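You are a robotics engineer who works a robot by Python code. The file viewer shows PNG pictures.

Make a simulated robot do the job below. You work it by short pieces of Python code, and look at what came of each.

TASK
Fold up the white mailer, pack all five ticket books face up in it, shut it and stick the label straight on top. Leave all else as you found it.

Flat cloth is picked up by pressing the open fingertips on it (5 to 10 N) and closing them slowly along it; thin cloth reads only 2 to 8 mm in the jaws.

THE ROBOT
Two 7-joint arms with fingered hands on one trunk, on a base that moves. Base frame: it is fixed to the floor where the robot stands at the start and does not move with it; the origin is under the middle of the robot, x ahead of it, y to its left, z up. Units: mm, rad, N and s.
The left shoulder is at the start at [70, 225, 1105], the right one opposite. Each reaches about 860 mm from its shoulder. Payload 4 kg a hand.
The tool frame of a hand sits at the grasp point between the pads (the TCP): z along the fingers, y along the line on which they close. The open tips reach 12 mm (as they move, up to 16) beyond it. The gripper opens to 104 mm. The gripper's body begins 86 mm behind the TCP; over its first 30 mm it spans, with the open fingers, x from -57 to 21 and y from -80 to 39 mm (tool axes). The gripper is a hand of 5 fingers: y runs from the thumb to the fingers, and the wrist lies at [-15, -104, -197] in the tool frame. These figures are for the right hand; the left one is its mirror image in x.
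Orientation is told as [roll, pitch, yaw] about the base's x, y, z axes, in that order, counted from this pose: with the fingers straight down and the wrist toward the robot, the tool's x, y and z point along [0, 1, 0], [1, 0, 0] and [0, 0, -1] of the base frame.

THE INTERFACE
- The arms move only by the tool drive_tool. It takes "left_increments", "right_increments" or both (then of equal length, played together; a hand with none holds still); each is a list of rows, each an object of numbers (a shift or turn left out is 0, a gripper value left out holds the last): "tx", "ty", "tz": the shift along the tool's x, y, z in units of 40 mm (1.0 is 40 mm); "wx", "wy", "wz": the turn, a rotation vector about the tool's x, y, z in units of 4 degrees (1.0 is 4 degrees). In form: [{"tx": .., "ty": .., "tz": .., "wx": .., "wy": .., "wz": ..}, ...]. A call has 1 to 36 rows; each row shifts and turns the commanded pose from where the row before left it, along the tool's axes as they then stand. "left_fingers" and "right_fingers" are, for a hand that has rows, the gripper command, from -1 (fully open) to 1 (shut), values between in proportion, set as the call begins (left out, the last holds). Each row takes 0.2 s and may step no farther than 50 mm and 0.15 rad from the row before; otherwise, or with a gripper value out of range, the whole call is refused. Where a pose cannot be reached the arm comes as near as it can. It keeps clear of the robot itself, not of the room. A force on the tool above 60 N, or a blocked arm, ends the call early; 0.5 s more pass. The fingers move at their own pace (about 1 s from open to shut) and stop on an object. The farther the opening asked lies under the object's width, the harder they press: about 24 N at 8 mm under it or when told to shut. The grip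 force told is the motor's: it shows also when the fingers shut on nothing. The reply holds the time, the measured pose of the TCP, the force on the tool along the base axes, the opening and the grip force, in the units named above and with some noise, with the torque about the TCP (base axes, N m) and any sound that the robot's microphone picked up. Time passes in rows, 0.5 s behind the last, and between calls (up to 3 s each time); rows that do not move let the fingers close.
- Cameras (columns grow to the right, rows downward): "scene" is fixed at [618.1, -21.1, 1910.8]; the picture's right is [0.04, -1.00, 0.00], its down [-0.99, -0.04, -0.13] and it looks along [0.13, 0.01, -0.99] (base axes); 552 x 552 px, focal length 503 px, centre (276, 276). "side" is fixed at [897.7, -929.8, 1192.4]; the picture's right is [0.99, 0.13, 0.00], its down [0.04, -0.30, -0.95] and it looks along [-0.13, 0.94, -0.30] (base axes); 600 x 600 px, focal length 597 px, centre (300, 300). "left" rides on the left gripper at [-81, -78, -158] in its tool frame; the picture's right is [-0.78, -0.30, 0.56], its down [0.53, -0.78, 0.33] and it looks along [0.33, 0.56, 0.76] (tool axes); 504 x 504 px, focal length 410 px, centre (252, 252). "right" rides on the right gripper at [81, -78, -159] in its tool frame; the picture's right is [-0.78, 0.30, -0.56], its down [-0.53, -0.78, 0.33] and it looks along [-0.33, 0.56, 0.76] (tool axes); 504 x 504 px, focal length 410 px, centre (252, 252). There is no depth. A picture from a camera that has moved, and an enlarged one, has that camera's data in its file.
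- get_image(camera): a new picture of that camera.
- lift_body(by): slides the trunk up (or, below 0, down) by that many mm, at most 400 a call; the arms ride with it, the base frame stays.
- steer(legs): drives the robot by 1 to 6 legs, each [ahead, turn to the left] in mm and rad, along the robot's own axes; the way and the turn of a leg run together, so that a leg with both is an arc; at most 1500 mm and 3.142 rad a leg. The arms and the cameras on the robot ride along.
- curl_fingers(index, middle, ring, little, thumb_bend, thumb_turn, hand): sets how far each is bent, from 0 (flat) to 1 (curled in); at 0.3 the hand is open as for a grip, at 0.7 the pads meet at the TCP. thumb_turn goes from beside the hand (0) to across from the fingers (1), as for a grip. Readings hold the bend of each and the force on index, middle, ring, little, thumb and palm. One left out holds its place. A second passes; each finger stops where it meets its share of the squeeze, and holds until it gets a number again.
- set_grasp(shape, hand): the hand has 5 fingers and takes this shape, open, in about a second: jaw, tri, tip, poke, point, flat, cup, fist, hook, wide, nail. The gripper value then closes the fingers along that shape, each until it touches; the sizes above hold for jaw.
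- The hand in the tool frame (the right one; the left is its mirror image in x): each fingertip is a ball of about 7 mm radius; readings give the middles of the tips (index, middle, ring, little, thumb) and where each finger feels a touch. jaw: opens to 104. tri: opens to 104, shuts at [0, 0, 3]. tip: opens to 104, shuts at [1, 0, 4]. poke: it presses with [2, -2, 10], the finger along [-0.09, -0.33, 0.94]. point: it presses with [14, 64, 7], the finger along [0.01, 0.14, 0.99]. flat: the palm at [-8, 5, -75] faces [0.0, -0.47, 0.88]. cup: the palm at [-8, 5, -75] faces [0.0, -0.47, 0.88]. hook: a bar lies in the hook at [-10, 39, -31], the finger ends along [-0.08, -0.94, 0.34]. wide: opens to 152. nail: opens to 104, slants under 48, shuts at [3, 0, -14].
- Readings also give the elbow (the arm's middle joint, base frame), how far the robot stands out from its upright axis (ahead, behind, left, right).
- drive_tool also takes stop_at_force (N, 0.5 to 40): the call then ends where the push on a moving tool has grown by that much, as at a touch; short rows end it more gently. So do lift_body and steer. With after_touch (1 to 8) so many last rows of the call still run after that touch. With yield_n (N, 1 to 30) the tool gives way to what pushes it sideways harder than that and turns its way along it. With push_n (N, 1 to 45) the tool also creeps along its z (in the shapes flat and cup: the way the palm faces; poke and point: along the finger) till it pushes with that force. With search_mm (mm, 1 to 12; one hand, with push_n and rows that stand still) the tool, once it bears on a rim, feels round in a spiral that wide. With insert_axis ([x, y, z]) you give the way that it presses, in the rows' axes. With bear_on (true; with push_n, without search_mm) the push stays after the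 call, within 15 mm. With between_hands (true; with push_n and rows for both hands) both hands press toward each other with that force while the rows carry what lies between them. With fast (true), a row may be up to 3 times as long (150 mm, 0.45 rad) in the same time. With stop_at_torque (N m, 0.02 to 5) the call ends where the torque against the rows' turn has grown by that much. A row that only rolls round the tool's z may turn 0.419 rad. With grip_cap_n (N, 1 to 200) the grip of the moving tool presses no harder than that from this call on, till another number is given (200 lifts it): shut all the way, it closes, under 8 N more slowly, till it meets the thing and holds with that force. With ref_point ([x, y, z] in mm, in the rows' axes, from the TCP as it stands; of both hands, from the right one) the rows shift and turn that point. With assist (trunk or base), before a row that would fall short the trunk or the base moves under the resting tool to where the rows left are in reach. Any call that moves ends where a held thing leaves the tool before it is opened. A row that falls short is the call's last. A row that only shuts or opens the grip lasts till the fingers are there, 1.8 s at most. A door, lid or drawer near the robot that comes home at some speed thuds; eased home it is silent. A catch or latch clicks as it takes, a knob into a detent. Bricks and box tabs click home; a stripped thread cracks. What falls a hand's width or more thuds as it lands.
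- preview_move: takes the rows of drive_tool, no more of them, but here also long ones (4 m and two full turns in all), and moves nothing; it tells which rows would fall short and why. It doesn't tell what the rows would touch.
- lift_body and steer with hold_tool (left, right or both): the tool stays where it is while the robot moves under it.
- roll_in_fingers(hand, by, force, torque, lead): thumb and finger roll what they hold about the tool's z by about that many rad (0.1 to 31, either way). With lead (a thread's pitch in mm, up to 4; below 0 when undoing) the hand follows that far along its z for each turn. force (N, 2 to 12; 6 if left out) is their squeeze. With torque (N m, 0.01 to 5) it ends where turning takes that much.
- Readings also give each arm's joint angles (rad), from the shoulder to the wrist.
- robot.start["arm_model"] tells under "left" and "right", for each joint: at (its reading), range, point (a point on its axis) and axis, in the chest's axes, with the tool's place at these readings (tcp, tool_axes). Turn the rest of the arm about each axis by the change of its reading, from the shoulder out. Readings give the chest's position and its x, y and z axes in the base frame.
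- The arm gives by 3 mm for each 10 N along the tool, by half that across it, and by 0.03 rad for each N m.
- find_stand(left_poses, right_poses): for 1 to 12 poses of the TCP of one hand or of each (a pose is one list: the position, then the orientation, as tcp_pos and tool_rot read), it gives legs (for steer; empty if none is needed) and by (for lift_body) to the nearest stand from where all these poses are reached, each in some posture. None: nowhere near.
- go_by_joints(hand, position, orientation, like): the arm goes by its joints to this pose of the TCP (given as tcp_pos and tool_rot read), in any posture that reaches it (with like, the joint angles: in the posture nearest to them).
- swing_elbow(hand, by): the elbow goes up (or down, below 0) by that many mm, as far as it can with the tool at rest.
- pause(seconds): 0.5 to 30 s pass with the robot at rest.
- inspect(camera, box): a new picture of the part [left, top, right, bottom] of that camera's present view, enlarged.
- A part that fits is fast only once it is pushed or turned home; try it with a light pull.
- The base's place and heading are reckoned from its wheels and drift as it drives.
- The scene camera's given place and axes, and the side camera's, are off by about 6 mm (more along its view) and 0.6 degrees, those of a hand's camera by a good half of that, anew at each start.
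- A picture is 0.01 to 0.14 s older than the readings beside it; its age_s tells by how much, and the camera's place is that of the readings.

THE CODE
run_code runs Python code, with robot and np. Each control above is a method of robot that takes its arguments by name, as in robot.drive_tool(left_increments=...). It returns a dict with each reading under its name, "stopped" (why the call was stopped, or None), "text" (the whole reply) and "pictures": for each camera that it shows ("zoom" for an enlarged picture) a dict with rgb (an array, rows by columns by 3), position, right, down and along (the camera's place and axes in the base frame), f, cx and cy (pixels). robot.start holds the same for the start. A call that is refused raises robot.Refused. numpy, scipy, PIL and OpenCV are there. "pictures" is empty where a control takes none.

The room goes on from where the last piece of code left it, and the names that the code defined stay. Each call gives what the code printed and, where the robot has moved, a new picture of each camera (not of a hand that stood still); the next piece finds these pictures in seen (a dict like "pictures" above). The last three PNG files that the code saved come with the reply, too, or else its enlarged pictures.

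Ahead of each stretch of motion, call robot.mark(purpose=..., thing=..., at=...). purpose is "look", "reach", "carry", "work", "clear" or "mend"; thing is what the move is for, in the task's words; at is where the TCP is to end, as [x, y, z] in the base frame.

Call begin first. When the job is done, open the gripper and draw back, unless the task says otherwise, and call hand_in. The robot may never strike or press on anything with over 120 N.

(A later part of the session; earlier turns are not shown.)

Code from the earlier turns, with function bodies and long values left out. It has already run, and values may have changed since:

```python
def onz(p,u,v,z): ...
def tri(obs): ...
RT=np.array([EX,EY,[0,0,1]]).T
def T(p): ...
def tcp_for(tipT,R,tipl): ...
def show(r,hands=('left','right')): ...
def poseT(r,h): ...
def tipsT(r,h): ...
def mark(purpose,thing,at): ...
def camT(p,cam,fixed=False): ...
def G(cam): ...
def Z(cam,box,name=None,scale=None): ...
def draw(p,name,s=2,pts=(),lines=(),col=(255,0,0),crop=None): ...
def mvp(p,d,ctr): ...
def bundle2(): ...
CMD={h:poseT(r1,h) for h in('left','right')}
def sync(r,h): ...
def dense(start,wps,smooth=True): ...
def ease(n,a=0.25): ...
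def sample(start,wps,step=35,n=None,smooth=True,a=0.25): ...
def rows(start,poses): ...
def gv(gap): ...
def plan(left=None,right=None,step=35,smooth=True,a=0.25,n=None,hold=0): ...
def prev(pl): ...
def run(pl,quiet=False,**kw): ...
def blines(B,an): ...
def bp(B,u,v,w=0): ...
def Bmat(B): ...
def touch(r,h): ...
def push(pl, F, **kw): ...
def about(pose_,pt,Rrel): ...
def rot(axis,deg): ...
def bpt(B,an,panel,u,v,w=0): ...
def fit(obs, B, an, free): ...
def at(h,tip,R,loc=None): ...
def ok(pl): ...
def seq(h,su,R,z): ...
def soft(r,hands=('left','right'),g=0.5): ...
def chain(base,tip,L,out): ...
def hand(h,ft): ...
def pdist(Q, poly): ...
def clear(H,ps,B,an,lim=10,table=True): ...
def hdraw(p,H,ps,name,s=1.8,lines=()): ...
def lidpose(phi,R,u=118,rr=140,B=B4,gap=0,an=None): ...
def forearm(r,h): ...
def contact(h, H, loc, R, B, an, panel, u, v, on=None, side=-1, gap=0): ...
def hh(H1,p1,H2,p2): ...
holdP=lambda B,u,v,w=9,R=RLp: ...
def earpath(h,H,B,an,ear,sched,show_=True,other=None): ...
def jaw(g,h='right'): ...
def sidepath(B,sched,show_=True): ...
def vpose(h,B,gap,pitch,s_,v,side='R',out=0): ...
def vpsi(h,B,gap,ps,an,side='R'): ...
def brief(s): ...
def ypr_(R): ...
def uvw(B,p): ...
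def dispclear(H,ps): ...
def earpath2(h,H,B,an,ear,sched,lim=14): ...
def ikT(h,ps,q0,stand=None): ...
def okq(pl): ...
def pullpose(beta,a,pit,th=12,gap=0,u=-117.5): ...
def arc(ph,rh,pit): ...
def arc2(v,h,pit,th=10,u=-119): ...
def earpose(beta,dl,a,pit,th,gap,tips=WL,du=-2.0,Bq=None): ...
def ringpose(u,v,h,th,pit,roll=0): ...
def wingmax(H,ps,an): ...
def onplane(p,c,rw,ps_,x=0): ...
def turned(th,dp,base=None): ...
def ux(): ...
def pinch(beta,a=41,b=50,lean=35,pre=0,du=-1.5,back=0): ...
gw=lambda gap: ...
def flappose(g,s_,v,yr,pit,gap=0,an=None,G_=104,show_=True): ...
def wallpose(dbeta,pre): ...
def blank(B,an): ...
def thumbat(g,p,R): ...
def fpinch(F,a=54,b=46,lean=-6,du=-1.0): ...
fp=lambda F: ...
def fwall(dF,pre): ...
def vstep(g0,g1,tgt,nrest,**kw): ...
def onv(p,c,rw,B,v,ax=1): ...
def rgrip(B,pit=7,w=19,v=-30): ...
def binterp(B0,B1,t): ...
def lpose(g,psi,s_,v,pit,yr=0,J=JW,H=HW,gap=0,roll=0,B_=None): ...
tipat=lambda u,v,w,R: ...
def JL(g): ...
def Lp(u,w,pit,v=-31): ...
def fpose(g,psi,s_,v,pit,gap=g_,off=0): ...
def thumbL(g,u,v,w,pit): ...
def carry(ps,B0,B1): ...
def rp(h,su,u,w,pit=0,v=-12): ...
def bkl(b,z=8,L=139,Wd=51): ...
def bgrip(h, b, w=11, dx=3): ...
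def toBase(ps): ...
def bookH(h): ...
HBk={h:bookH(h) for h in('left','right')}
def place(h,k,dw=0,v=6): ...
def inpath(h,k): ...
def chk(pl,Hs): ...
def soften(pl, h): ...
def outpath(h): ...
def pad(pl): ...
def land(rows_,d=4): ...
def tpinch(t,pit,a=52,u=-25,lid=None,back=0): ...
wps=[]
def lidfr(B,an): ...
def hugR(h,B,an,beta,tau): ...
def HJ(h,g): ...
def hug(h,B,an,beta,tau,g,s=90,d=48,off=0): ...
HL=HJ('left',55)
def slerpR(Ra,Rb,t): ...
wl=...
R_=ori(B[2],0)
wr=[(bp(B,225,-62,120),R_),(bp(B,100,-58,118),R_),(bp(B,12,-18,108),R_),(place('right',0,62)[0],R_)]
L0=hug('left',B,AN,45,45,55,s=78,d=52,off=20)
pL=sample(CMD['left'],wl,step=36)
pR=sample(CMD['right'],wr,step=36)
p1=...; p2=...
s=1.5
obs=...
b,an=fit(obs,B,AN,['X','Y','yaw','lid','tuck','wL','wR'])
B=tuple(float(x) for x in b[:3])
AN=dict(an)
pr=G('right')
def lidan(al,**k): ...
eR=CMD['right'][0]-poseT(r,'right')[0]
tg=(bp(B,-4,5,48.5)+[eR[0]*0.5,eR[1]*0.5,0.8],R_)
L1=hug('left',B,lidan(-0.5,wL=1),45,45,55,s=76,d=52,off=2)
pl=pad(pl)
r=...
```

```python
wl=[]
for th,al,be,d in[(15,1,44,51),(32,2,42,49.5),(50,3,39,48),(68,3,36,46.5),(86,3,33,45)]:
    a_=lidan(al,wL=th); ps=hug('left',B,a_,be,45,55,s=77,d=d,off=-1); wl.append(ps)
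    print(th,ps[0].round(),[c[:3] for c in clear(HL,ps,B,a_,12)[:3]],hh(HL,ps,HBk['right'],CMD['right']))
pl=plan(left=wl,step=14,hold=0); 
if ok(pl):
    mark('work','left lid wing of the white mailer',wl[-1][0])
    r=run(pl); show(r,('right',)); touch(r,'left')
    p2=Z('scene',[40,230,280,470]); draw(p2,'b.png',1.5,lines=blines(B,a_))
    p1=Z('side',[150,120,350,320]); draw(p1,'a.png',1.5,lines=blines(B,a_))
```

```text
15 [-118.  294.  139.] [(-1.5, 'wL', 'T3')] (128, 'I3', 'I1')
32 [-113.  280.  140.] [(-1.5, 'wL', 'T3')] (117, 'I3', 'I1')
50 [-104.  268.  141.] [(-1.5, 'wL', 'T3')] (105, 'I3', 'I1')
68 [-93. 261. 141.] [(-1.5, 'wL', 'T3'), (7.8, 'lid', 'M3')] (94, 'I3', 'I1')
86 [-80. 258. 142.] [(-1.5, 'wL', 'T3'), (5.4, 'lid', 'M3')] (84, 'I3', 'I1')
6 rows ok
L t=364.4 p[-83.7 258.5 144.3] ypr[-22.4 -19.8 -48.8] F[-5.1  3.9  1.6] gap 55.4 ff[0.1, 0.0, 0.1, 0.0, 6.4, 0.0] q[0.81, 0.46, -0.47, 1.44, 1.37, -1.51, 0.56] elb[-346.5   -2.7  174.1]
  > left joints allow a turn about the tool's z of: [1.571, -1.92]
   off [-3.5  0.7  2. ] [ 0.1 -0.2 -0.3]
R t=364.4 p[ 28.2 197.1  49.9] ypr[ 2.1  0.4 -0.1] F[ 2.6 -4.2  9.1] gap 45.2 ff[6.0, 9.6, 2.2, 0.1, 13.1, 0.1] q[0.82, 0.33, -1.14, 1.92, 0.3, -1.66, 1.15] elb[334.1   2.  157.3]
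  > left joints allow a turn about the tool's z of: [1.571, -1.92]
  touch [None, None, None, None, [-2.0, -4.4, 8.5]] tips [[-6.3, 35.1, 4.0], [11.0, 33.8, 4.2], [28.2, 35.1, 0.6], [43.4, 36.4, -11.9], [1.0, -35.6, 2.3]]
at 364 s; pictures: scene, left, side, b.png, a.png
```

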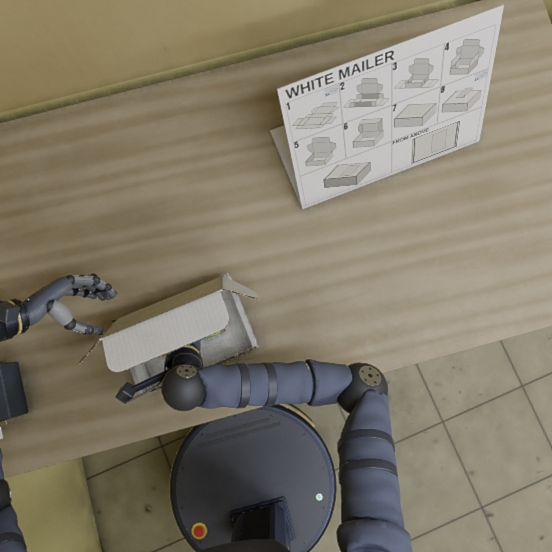

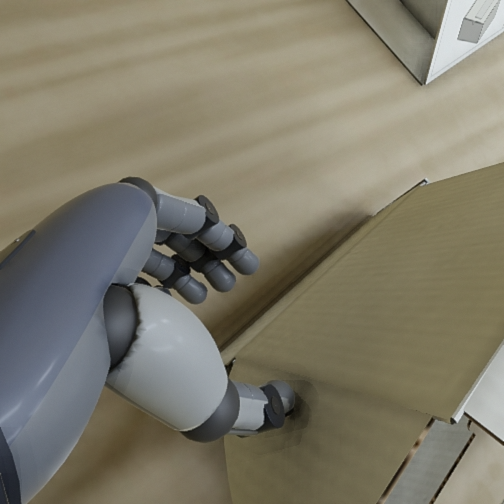

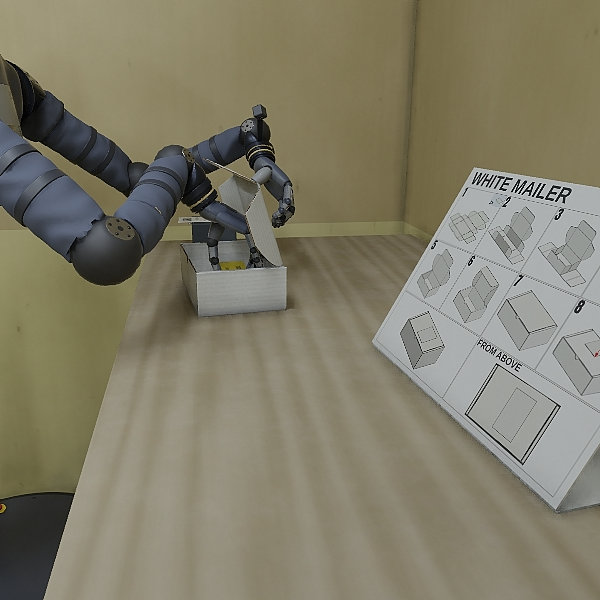

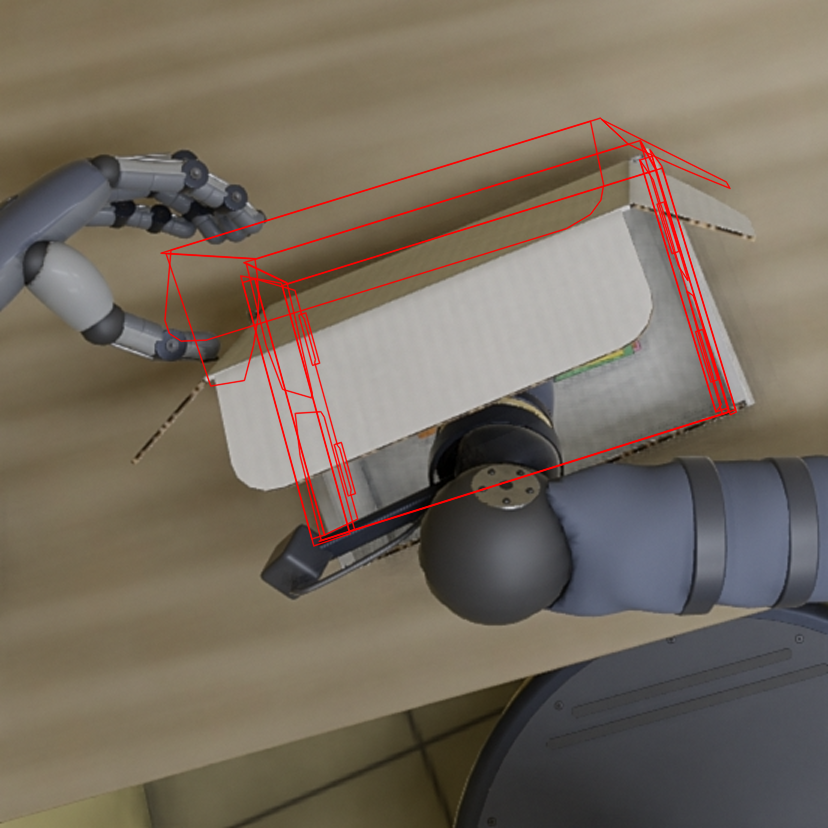

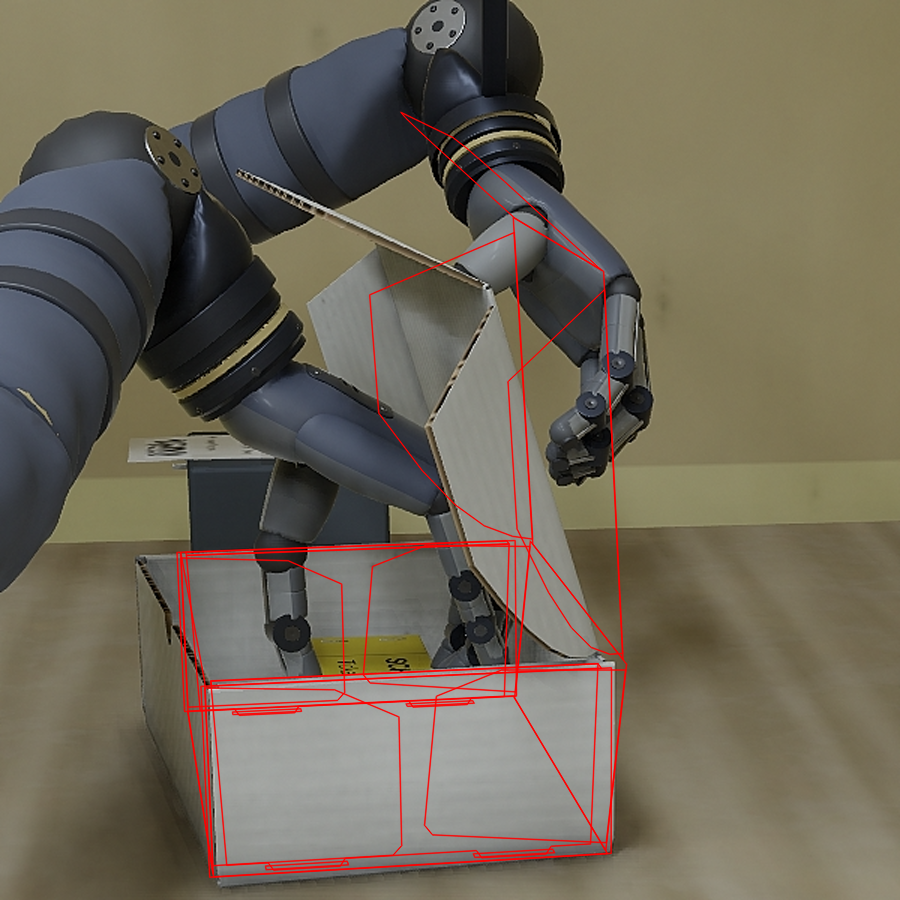

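```python
obs=[(p1,490/s,290/s,'lid',108,305.8,0),(p1,428/s,424/s,'wR',178,275,0),(p1,307/s,302/s,'wL',-178,275,0),(p1,239/s,172/s,'tuck',-85,377,0),
     (p1,216/s,885/s,'bot',121.7,-77.5,0),(p1,611/s,856/s,'bot',121.7,77.5,0),(p1,138/s,557/s,'oL',-198,-79,0),(p1,213/s,686/s,'oR',198,-79,0),
     (p2,632/s,204/s,'lid',110.7,305.8,0),(p2,208/s,378/s,'lid',-110.7,305.8,0),(p2,134/s,462/s,'wL',-178,275,0),(p2,754/s,238/s,'wR',178,275,0),(p2,754/s,403/s,'oR',198,-79,0),(p2,342/s,570/s,'oL',-198,-79,0)]
b,an=fit(obs,B,AN,['X','Y','yaw','B','lid','tuck','wL','wR'])
B2=tuple(float(x) for x in b[:3]); AN2=dict(an)
draw(p2,'b.png',1.5,lines=blines(B2,AN2)); draw(p1,'a.png',1.5,lines=blines(B2,AN2))
Hl=hand('left',r['left_fingertips']); print(clear(Hl,poseT(r,'left'),B2,AN2,15)); print(clear(hand('right',r['right_fingertips']),poseT(r,'right'),B2,AN2,15))
M=blank(B2,AN2)[1]['wL']; F=np.array(r['left_ft_force'])@RT; print('force in wing frame (u,v,n)',M[:3,:3].T@F)
pr=G('right'); draw(pr,'c.png',1.8,lines=blines(B2,AN2))
```

```text
fit {'X': 38.0, 'Y': 184.9, 'yaw': 7.0, 'B': 92.5, 'lid': 13.4, 'tuck': 50.1, 'wL': 28.2, 'wR': 42.3} res mm [1.3 0.6 0.7 1.1 2.6 1.6 1.2 3.3 0.6 2.3 0.1 0.9 2.9 1.4]
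[(2.8, 'wL', 'T3', [-123, 232, -12]), (8.2, 'lid', 'T3', [-128, 232, -5])]
[(0.2, 'lid', 'M1', [6, 164, 10]), (3.7, 'B', 'M1', [6, 161, 11]), (7.8, 'tuck', 'wrist', [-1, 403, 45])]
force in wing frame (u,v,n) [-1.8  0.3 -6.4]
at 364 s; pictures: b.png, a.png, c.png
```

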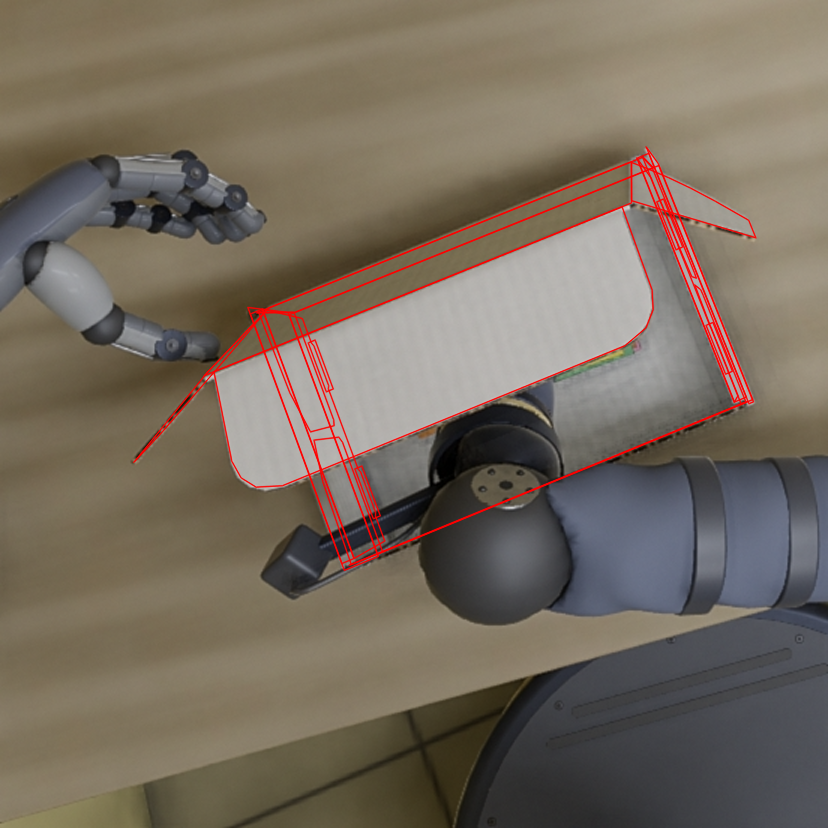

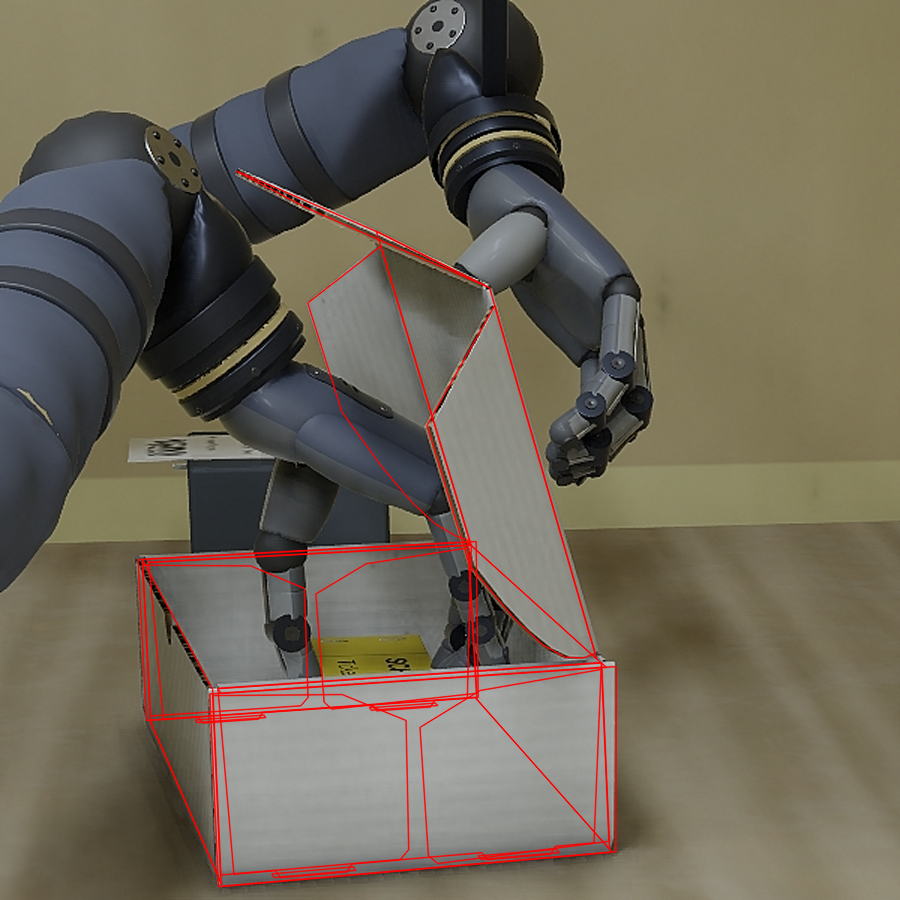

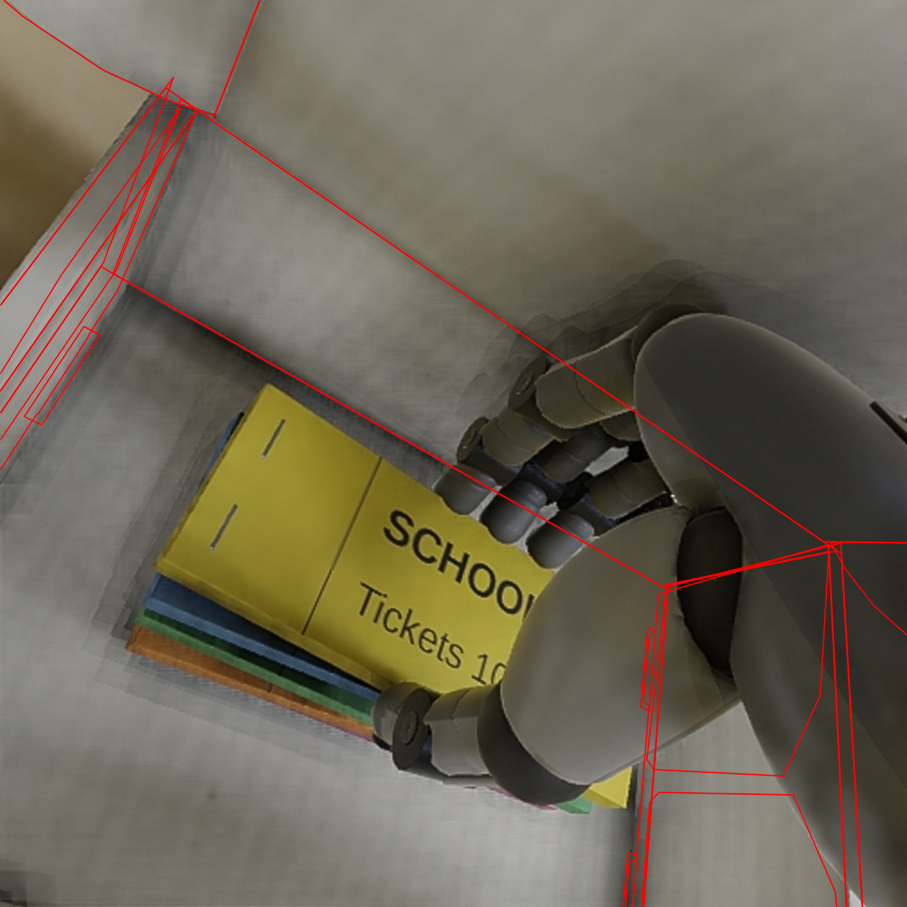

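```python
B=B2; AN=AN2
def hugR(h,B,an,beta,tau):
    eu,en,es=lidfr(B,an); inw=eu if h=='left' else -eu
    y=np.sin(np.radians(beta))*inw+np.cos(np.radians(beta))*en; z0=np.cos(np.radians(beta))*inw-np.sin(np.radians(beta))*en
    z=np.cos(np.radians(tau))*z0-np.sin(np.radians(tau))*es
    return np.c_[np.cross(y,z),y,z]
gL=66; HL=HJ('left',gL); thL=jaw(gL,'left')[4]
print('thumb now',uvw(B,tipsT(r,'left')[4]))
def lidan(al,Bw=None,**k):
    Bw=AN['B'] if Bw is None else Bw
    return dict(AN,B=Bw,lid=al+90-Bw,**k)
wl=[]
for (u,v),be,th,al,Bw in[((-142,54),42,30,14,91),((-150,39),48,40,14,90),((-139,29),48,58,14,90),((-126,26),46,80,11,89),((-112,26),44,98,8,88)]:
    a_=lidan(al,Bw,wL=th); R=hugR('left',B,lidan(8),be,38); ps=(bp(B,u,v,153)-R@thL,R); wl.append(ps)
    print(th,ps[0].round(),[c for c in clear(HL,ps,B,a_,12)[:3]],hh(HL,ps,HBk['right'],CMD['right']),dispclear(HL,ps))
pl=plan(left=wl,step=10); ok(pl)
```

```text
thumb now [-127.7   57.6  154.2]
30 [-88. 255. 159.] [(3.1, 'wL', 'T3', [-140, 232, -13])] (88, 'I3', 'I0') (134, 'wrist')
40 [-91. 237. 159.] [(1.0, 'wL', 'T3', [-153, 236, -10])] (76, 'I3', 'I0') (135, 'wrist')
58 [-78. 228. 159.] [(-0.9, 'wL', 'T3', [-150, 239, -9])] (62, 'I3', 'I0') (139, 'wrist')
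80 [-66. 228. 159.] [(-1.0, 'wL', 'T3', [-150, 238, -9]), (7.9, 'lid', 'I3', [-65, 239, -16])] (54, 'I3', 'I0') (142, 'wrist')
98 [-54. 230. 159.] [(-2.2, 'wL', 'T3', [-153, 236, -7]), (4.2, 'lid', 'I3', [-53, 240, -12])] (49, 'I3', 'I0') (146, 'wrist')
24 rows ok
at 364 s; pictures: scene, side
```

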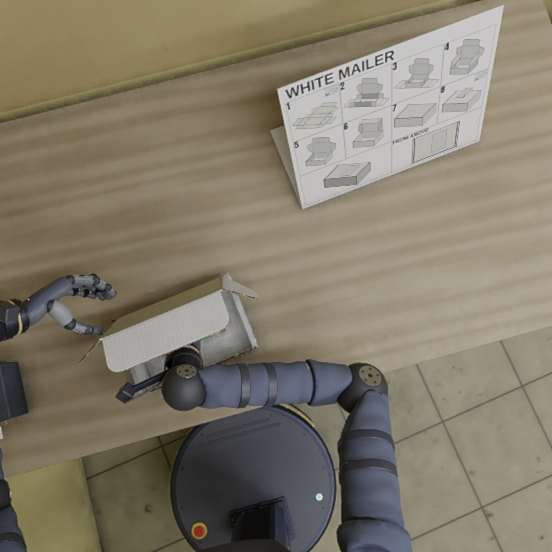

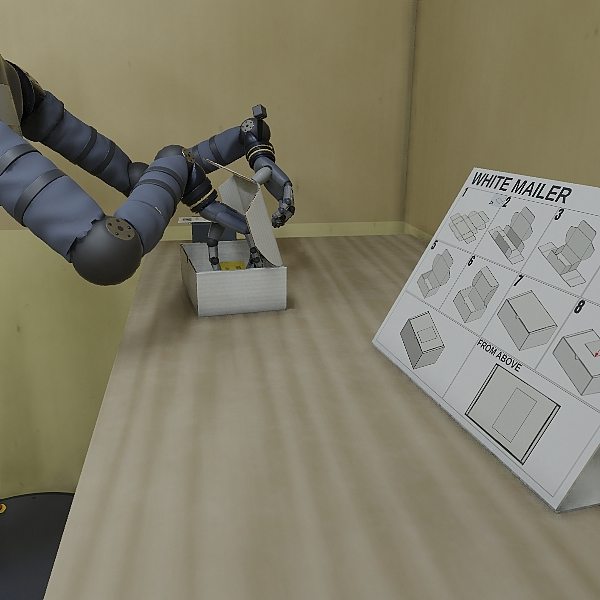

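```python
pl=plan(left=wl,step=16)
if ok(pl):
    mark('work','left lid wing of the white mailer',wl[-1][0])
    r=run(pl,left_fingers=gv(gL)); show(r,('right',)); touch(r,'left')
    p2=Z('scene',[40,230,280,470]); draw(p2,'b.png',1.5,lines=blines(B,a_))
    p1=Z('side',[150,120,350,320]); draw(p1,'a.png',1.5,lines=blines(B,a_))
```

```text
14 rows ok
L t=367.7 p[-55.9 229.8 158.2] ypr[-37.6   5.8 -46.2] F[-2.2  1.3 -0.2] gap 68.0 ff[0.0, 0.0, 0.0, 0.0, 2.9, 0.1] q[0.66, 0.44, -0.37, 1.59, 1.49, -1.37, 0.11] elb[-337.9  -31.9  141.2]
  > left joints allow a turn about the tool's z of: [1.571, -2.967]
   off [-2.3 -0.6 -0.6] [ 0.2  0.1 -0.3]
R t=367.7 p[ 27.7 198.6  49.7] ypr[ 2.1  0.2 -0. ] F[ 0.9 -3.   9.2] gap 44.9 ff[5.6, 5.8, 1.6, 0.1, 11.9, 0.0] q[0.82, 0.33, -1.14, 1.92, 0.3, -1.66, 1.14] elb[335.3  -1.3 156.4]
  > left joints allow a turn about the tool's z of: [1.571, -2.967]
  touch [None, None, None, None, [-2.4, 4.9, 2.5]] tips [[-6.2, 39.7, 4.3], [10.8, 40.2, 5.2], [27.7, 40.5, 0.3], [44.1, 43.0, -11.8], [-0.3, -43.2, 3.7]]
at 368 s; pictures: scene, left, side, b.png, a.png
```

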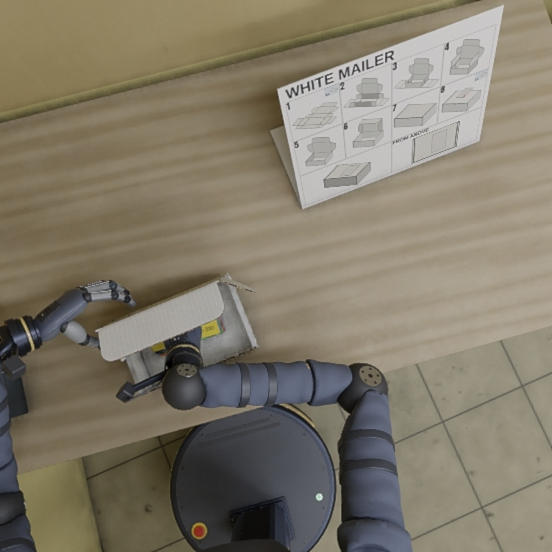

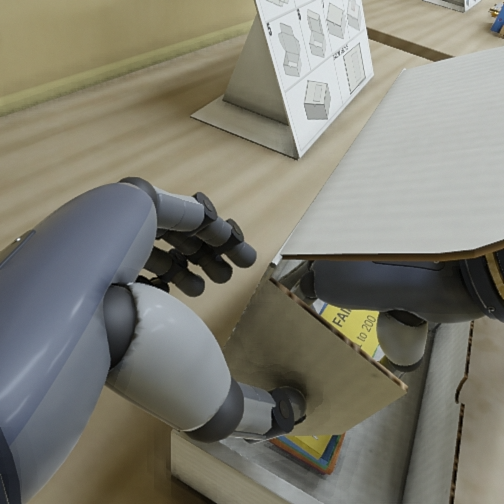

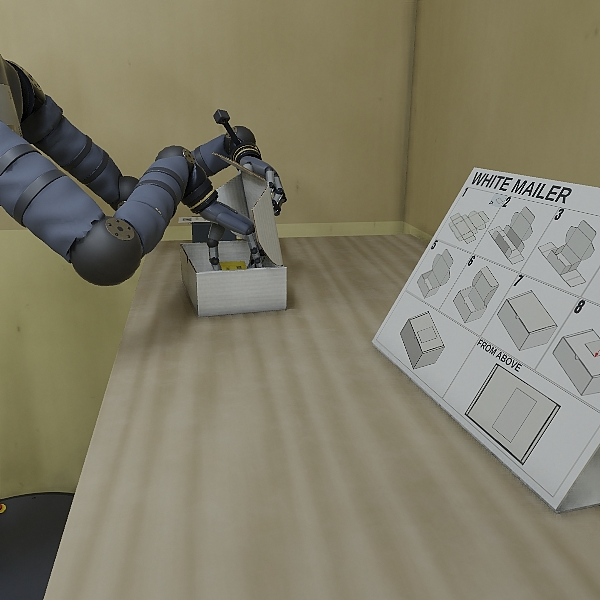

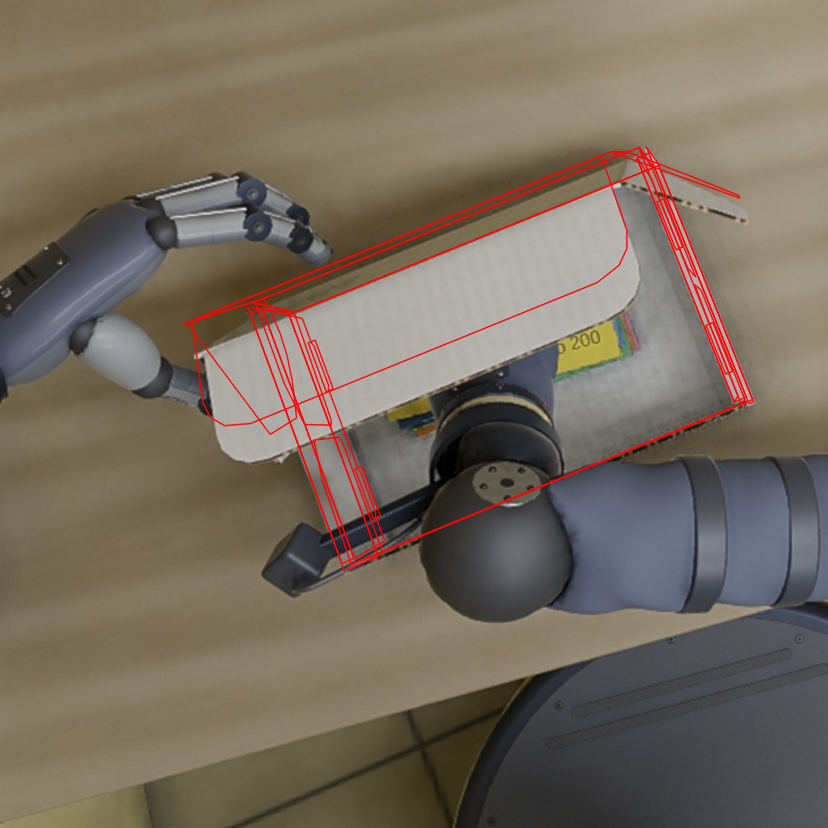

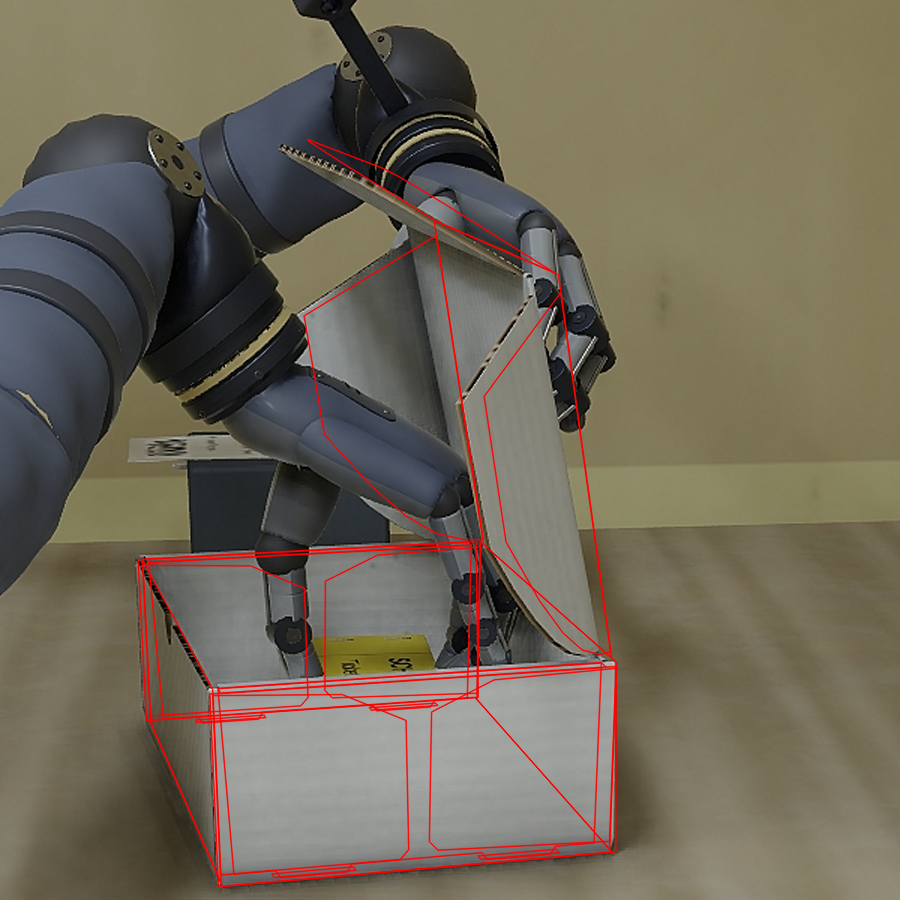

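```python
obs=[(p1,530/s,276/s,'lid',108,305.8,0),(p1,460/s,402/s,'wR',178,275,0),(p1,281/s,146/s,'tuck',-85,377,0),
     (p1,217/s,885/s,'bot',121.7,-77.5,0),(p1,613/s,856/s,'bot',121.7,77.5,0),(p1,138/s,557/s,'oL',-198,-79,0),(p1,213/s,686/s,'oR',198,-79,0),
     (p2,622/s,182/s,'lid',110.7,305.8,0),(p2,196/s,356/s,'lid',-110.7,305.8,0),(p2,279/s,462/s,'wL',-178,275,0),(p2,747/s,219/s,'wR',178,275,0),(p2,754/s,403/s,'oR',198,-79,0),(p2,342/s,570/s,'oL',-198,-79,0)]
b,an=fit(obs,B,dict(AN,wL=100),['X','Y','yaw','B','lid','tuck','wL','wR'])
B=tuple(float(x) for x in b[:3]); AN=dict(an)
print(clear(hand('left',r['left_fingertips']),poseT(r,'left'),B,AN,15))
wl=[]
for (u,v),be in[((-130,34),48),((-148,44),54),((-159,50),58)]:
    R=hugR('left',B,lidan(5),be,38); wl.append((bp(B,u,v,156)-R@thL,R))
print(clear(HL,wl[-1],B,lidan(3,88,wL=45),15))
pl=plan(left=wl,step=16)
if ok(pl):
    mark('work','left lid wing of the white mailer (ease back)',wl[-1][0])
    r=run(pl); show(r,('right',)); touch(r,'left')
    a_=lidan(4,90,wL=45)
    p2=Z('scene',[40,230,280,470]); draw(p2,'b.png',1.5,lines=blines(B,a_))
    p1=Z('side',[150,120,350,320]); draw(p1,'a.png',1.5,lines=blines(B,a_))
```

```text
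fit {'X': 37.8, 'Y': 185.1, 'yaw': 7.1, 'B': 96.0, 'lid': 3.4, 'tuck': 49.7, 'wL': 96.9, 'wR': 40.2} res mm [3.9 2.  3.8 2.6 1.7 1.2 3.1 1.5 2.3 0.6 2.1 3.  1.4]
[(-0.8, 'wL', 'T3', [-143, 234, -9])]
[(5.2, 'lid', 'I3', [-88, 239, -13]), (6.2, 'wL', 'T3', [-163, 234, -16])]
5 rows ok
L t=371.1 p[-96.9 242.3 158.5] ypr[-50.7   2.9 -48.1] F[ 0.6 -0.2 -0.4] gap 65.3 ff[0.0, 0.0, 0.0, 0.0, 0.0, 0.0] q[0.84, 0.42, -0.4, 1.25, 1.64, -1.62, -0.14] elb[-333.1    5.2  178. ]
  > left joints allow a turn about the tool's z of: [0.873, -2.618]
   off [-0.9  0.2 -1.1] [-0.1 -0.4  0.3]
R t=371.1 p[ 28.1 197.1  48.3] ypr[2.1 0.1 0.1] F[-0.3 -0.   9.5] gap 45.4 ff[6.7, 3.3, 2.0, 0.0, 12.2, 0.0] q[0.82, 0.33, -1.14, 1.92, 0.3, -1.66, 1.14] elb[334.4  -0.2 157.6]
  > left joints allow a turn about the tool's z of: [0.873, -2.618]
  touch [None, None, None, None, None] tips [[-6.2, 39.7, 4.3], [10.8, 40.2, 5.2], [27.7, 40.5, 0.3], [44.1, 43.0, -11.8], [-0.1, -41.7, 2.9]]
at 371 s; pictures: scene, left, side, b.png, a.png
```

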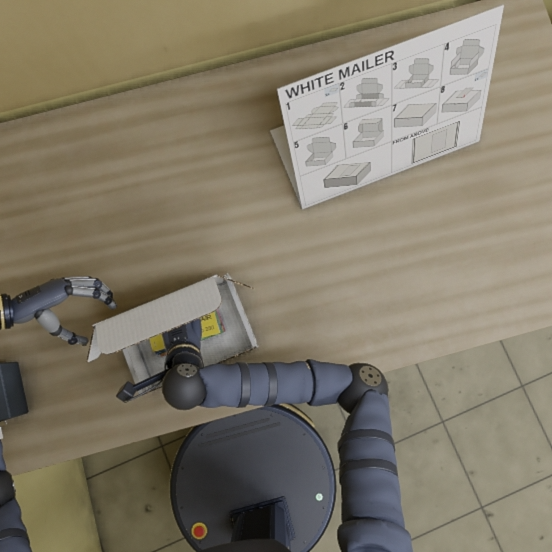

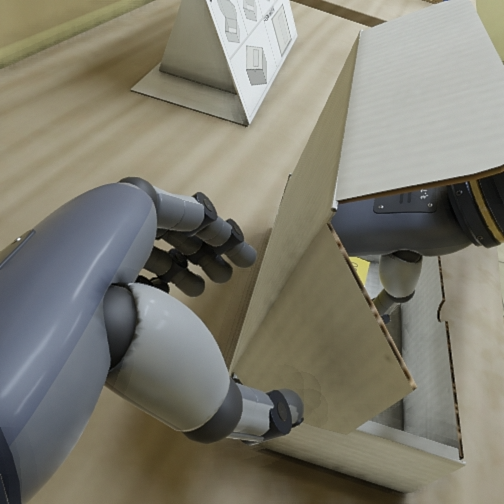

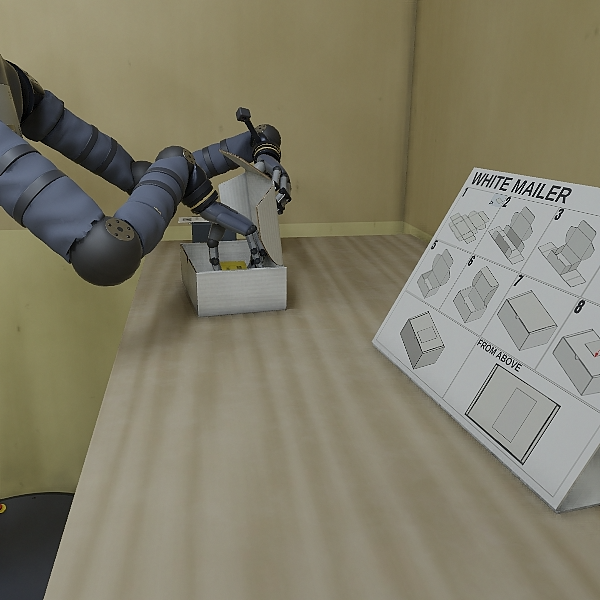

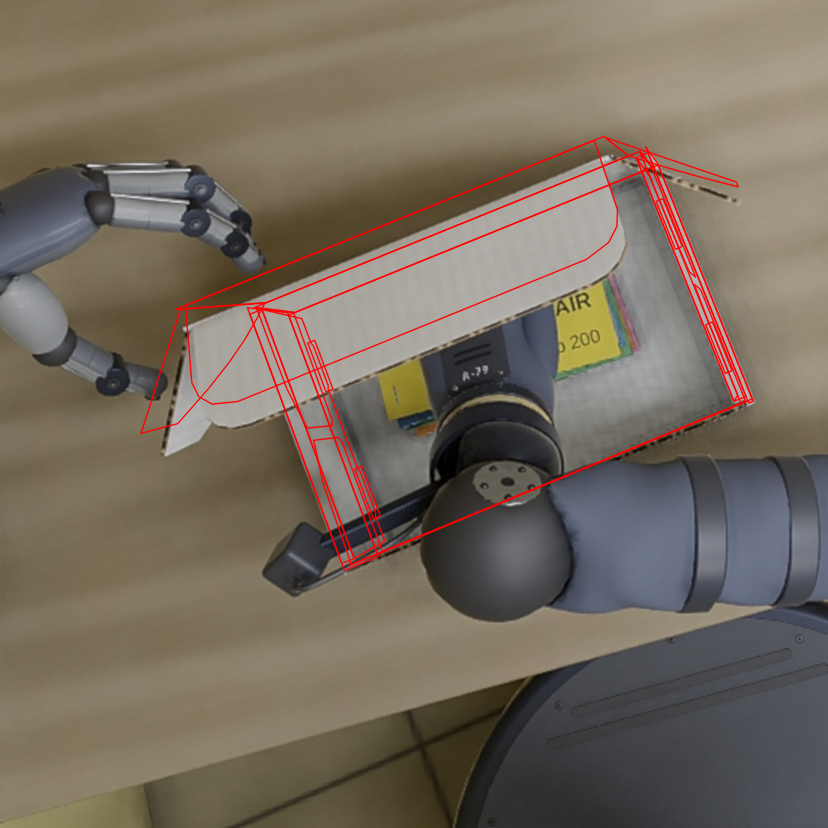

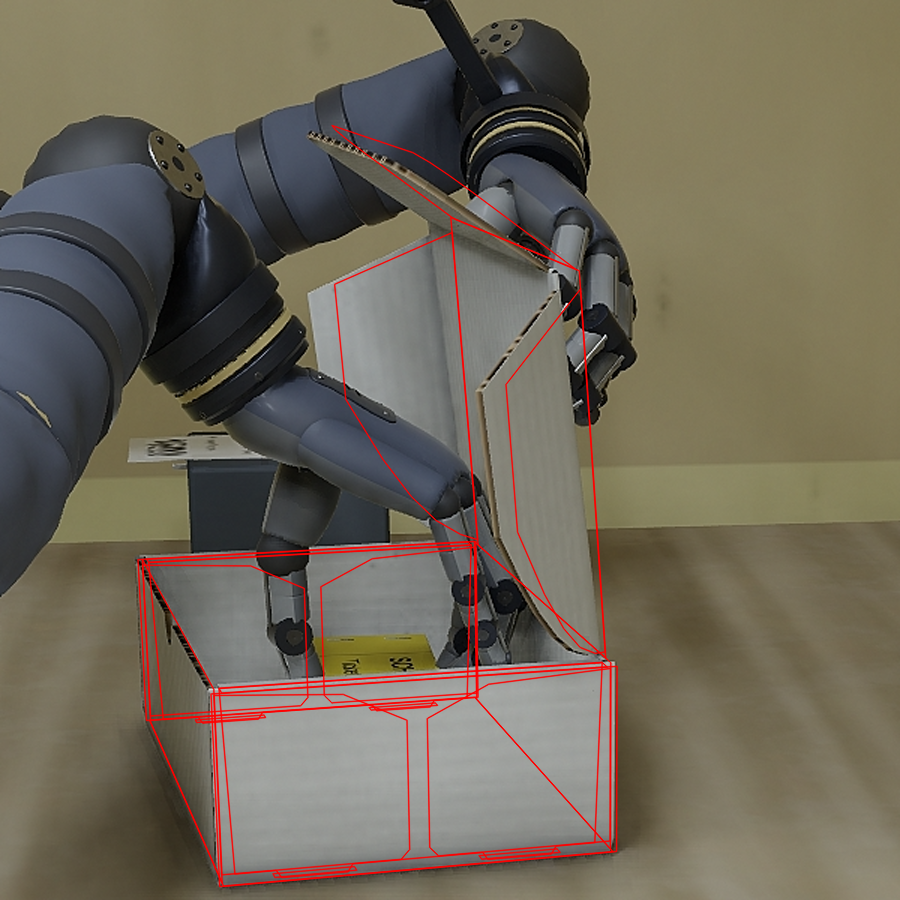

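```python
pl_=G('left')
obs=[(p1,556/s,272/s,'lid',108,305.8,0),(p1,480/s,390/s,'wR',178,275,0),(p1,310/s,133/s,'tuck',-85,377,0),(p1,308/s,291/s,'wL',-178,275,0),
     (p1,217/s,885/s,'bot',121.7,-77.5,0),(p1,613/s,856/s,'bot',121.7,77.5,0),(p1,138/s,557/s,'oL',-198,-79,0),(p1,213/s,686/s,'oR',198,-79,0),
     (p2,612/s,156/s,'lid',110.7,305.8,0),(p2,185/s,327/s,'lid',-110.7,305.8,0),(p2,163/s,455/s,'wL',-178,275,0),(p2,738/s,202/s,'wR',178,275,0),(p2,754/s,403/s,'oR',198,-79,0),(p2,342/s,570/s,'oL',-198,-79,0),
     (pl_,414,387,'wL',-178,275,0),(pl_,335,210,'lid',-110.7,305.8,0),(pl_,463,462,'oL',-198,-79,0)]
b,an=fit(obs,B,dict(AN,wL=55),['X','Y','yaw','B','lid','tuck','wL','wR'])
B=tuple(float(x) for x in b[:3]); AN=dict(an)
pz=Z('side',[262,245,302,285]); draw(pz,'a.png',1.2,lines=blines(B,AN)); draw(pl_,'c.png',1.8,lines=blines(B,AN))
pm=poseT(r,'right'); print(uvw(B,pm[0]))
for g in(46,58,72): print(g,clear(HJ('right',g),pm,B,AN,20))
```

```text
fit {'X': 37.6, 'Y': 185.2, 'yaw': 7.1, 'B': 92.8, 'lid': 3.3, 'tuck': 49.6, 'wL': 51.5, 'wR': 42.2} res mm [0.9 0.7 0.9 1.1 2.6 1.7 1.2 3.1 1.1 1.4 1.1 1.4 3.3 1.  1.8 1.  0.5]
[-8.  13.  48.3]
46 [(1.0, 'lid', 'M1', [7, 160, 11]), (2.4, 'B', 'M1', [7, 159, 11])]
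58 [(-2.2, 'lid', 'M1', [7, 161, 7]), (0.2, 'B', 'M2', [7, 154, 10])]
72 [(-5.4, 'lid', 'M1', [7, 163, 4]), (-3.5, 'B', 'M2', [7, 155, 6])]
at 371 s; pictures: a.png, c.png
```

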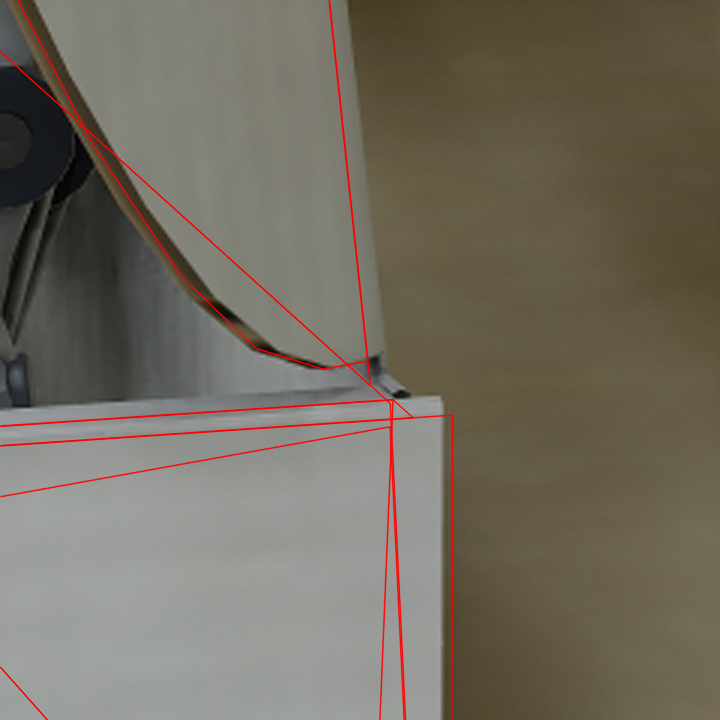

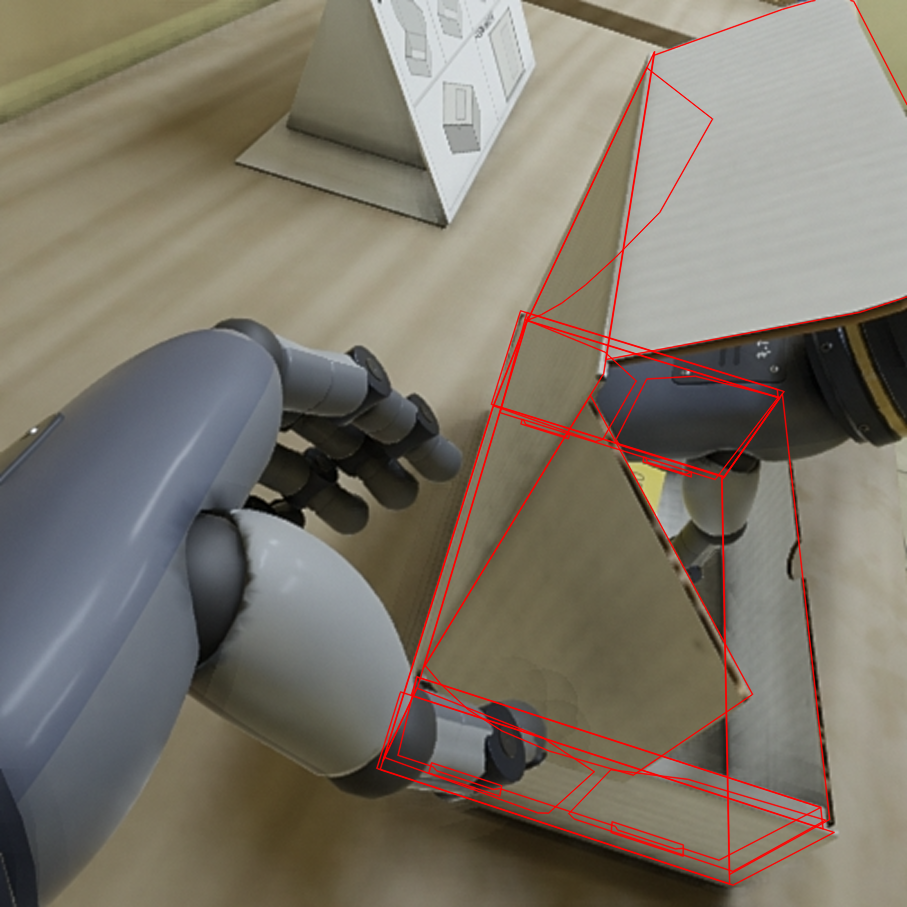

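```python
psc=G('scene'); psd=G('side')
cTL=tri([(psc,278,89),(psd,474,168)]) if False else None
```

```text
at 371 s; pictures: none, as the robot has not moved
```

```python
cTL,e1=tri([(psc,278,89),(psd,474,168)]); cBL,e2=tri([(psc,302,208),(psd,373,342)]); cBR,e3=tri([(psc,479,141),(psd,557,511)])
print(cTL,e1,cBL,e2,cBR,e3)
CARD=np.array([cBL,cBR,cBR+cTL-cBL,cTL])
def cardclear(H,ps):
    Q=ps[0]+H[0]@ps[1].T; d=pdist(Q,CARD)-H[1]; i=d.argmin(); return round(float(d[i])),H[2][i]
gR=62; HR=HJ('right',gR)
Rr0=CMD['right'][1]; 
Rs=hug('right',B,AN,58,38,gR,s=80,d=52,off=6); Ls=hug('left',B,AN,56,38,gL,s=80,d=50,off=4)
print(uvw(B,Rs[0]),cardclear(HR,Rs),clear(HR,Rs,B,AN,15),clear(HL,Ls,B,AN,15))
c0=CMD['right'][0]; print(uvw(B,c0))
first=[(c0+[0,0,2],Rr0),(c0+[0,-0.5,5],Rr0)]
wr=[(bp(B,-8,9,66),Rr0),(bp(B,2,-18,98),slerpR(Rr0,Rs[1],0.02)),(bp(B,45,-52,114),slerpR(Rr0,Rs[1],0.05)),(bp(B,135,-66,122),slerpR(Rr0,Rs[1],0.15)),(bp(B,205,-30,142),slerpR(Rr0,Rs[1],0.45)),(bp(B,205,55,160),slerpR(Rr0,Rs[1],0.82)),(Rs[0]+bp((0,0,B[2]),22,18,3),slerpR(Rr0,Rs[1],0.98)),Rs]
pR=first+sample(first[-1],wr,step=36)
pL=sample(CMD['left'],[Ls],n=4); pl={'left':[CMD['left']]*(len(pR)-4)+pL,'right':pR}
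for p in pR: print(uvw(B,p[0]).round(),[c[:3] for c in clear(HR,p,B,AN,22) if c[1][0]!='e'][:3],cardclear(HR,p))
ok(pl)
```

```text
[320.6 529.1 264.5] [0.7 0.7] [336.1 383.2   5.6] [0.4 0.4] [753.3 427.5   5.4] [0.1 0.1]
[127.6  63.8 159.4] (110, 'wrist') [(5.5, 'wR', 'T3', [163, 234, -15]), (5.7, 'lid', 'I3', [91, 238, -14])] [(2.9, 'lid', 'I3', [-82, 238, -11]), (3.5, 'wL', 'T3', [-161, 234, -13])]
[-9.4 12.5 49.1]
[-9. 13. 51.] [(-3.2, 'lid', 'M1'), (-0.4, 'B', 'M2')] (305, 'L3')
[-9. 12. 54.] [(-3.0, 'lid', 'M1'), (1.2, 'B', 'M2')] (305, 'L3')
[-8.  9. 66.] [(-1.3, 'lid', 'M1'), (6.1, 'B', 'M2')] (308, 'L3')
[-5. -2. 83.] [(7.3, 'lid', 'M1'), (20.5, 'B', 'M2'), (21.2, 'F', 'T2')] (313, 'L3')
[  3. -20.  99.] [(16.6, 'F', 'T3')] (318, 'L3')
[ 27. -44. 110.] [(20.5, 'F', 'T3')] (314, 'L3')
[ 58. -54. 116.] [] (298, 'L3')
[ 93. -60. 118.] [] (278, 'L3')
[127. -65. 121.] [(20.9, 'wR', 'R1')] (260, 'L3')
[155. -65. 126.] [(16.2, 'wR', 'M1')] (245, 'L3')
[184. -53. 133.] [(18.9, 'wR', 'I1')] (222, 'L2')
[203. -36. 140.] [(19.1, 'wR', 'I2')] (201, 'L2')
[206. -16. 146.] [(14.2, 'wR', 'I3')] (186, 'L2')
[208.   8. 152.] [(17.0, 'wR', 'I3')] (167, 'L1')
[208.  34. 157.] [] (149, 'L1')
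[205.  54. 160.] [] (129, 'palm')
[182.  71. 162.] [] (121, 'palm')
[152.  81. 162.] [] (102, 'wrist')
[137.  75. 161.] [(17.3, 'lid', 'I3'), (19.2, 'wR', 'I3')] (102, 'wrist')
[128.  64. 159.] [(5.5, 'wR', 'T3'), (5.7, 'lid', 'I3')] (110, 'wrist')
20 rows ok
at 371 s; pictures: scene, side
```

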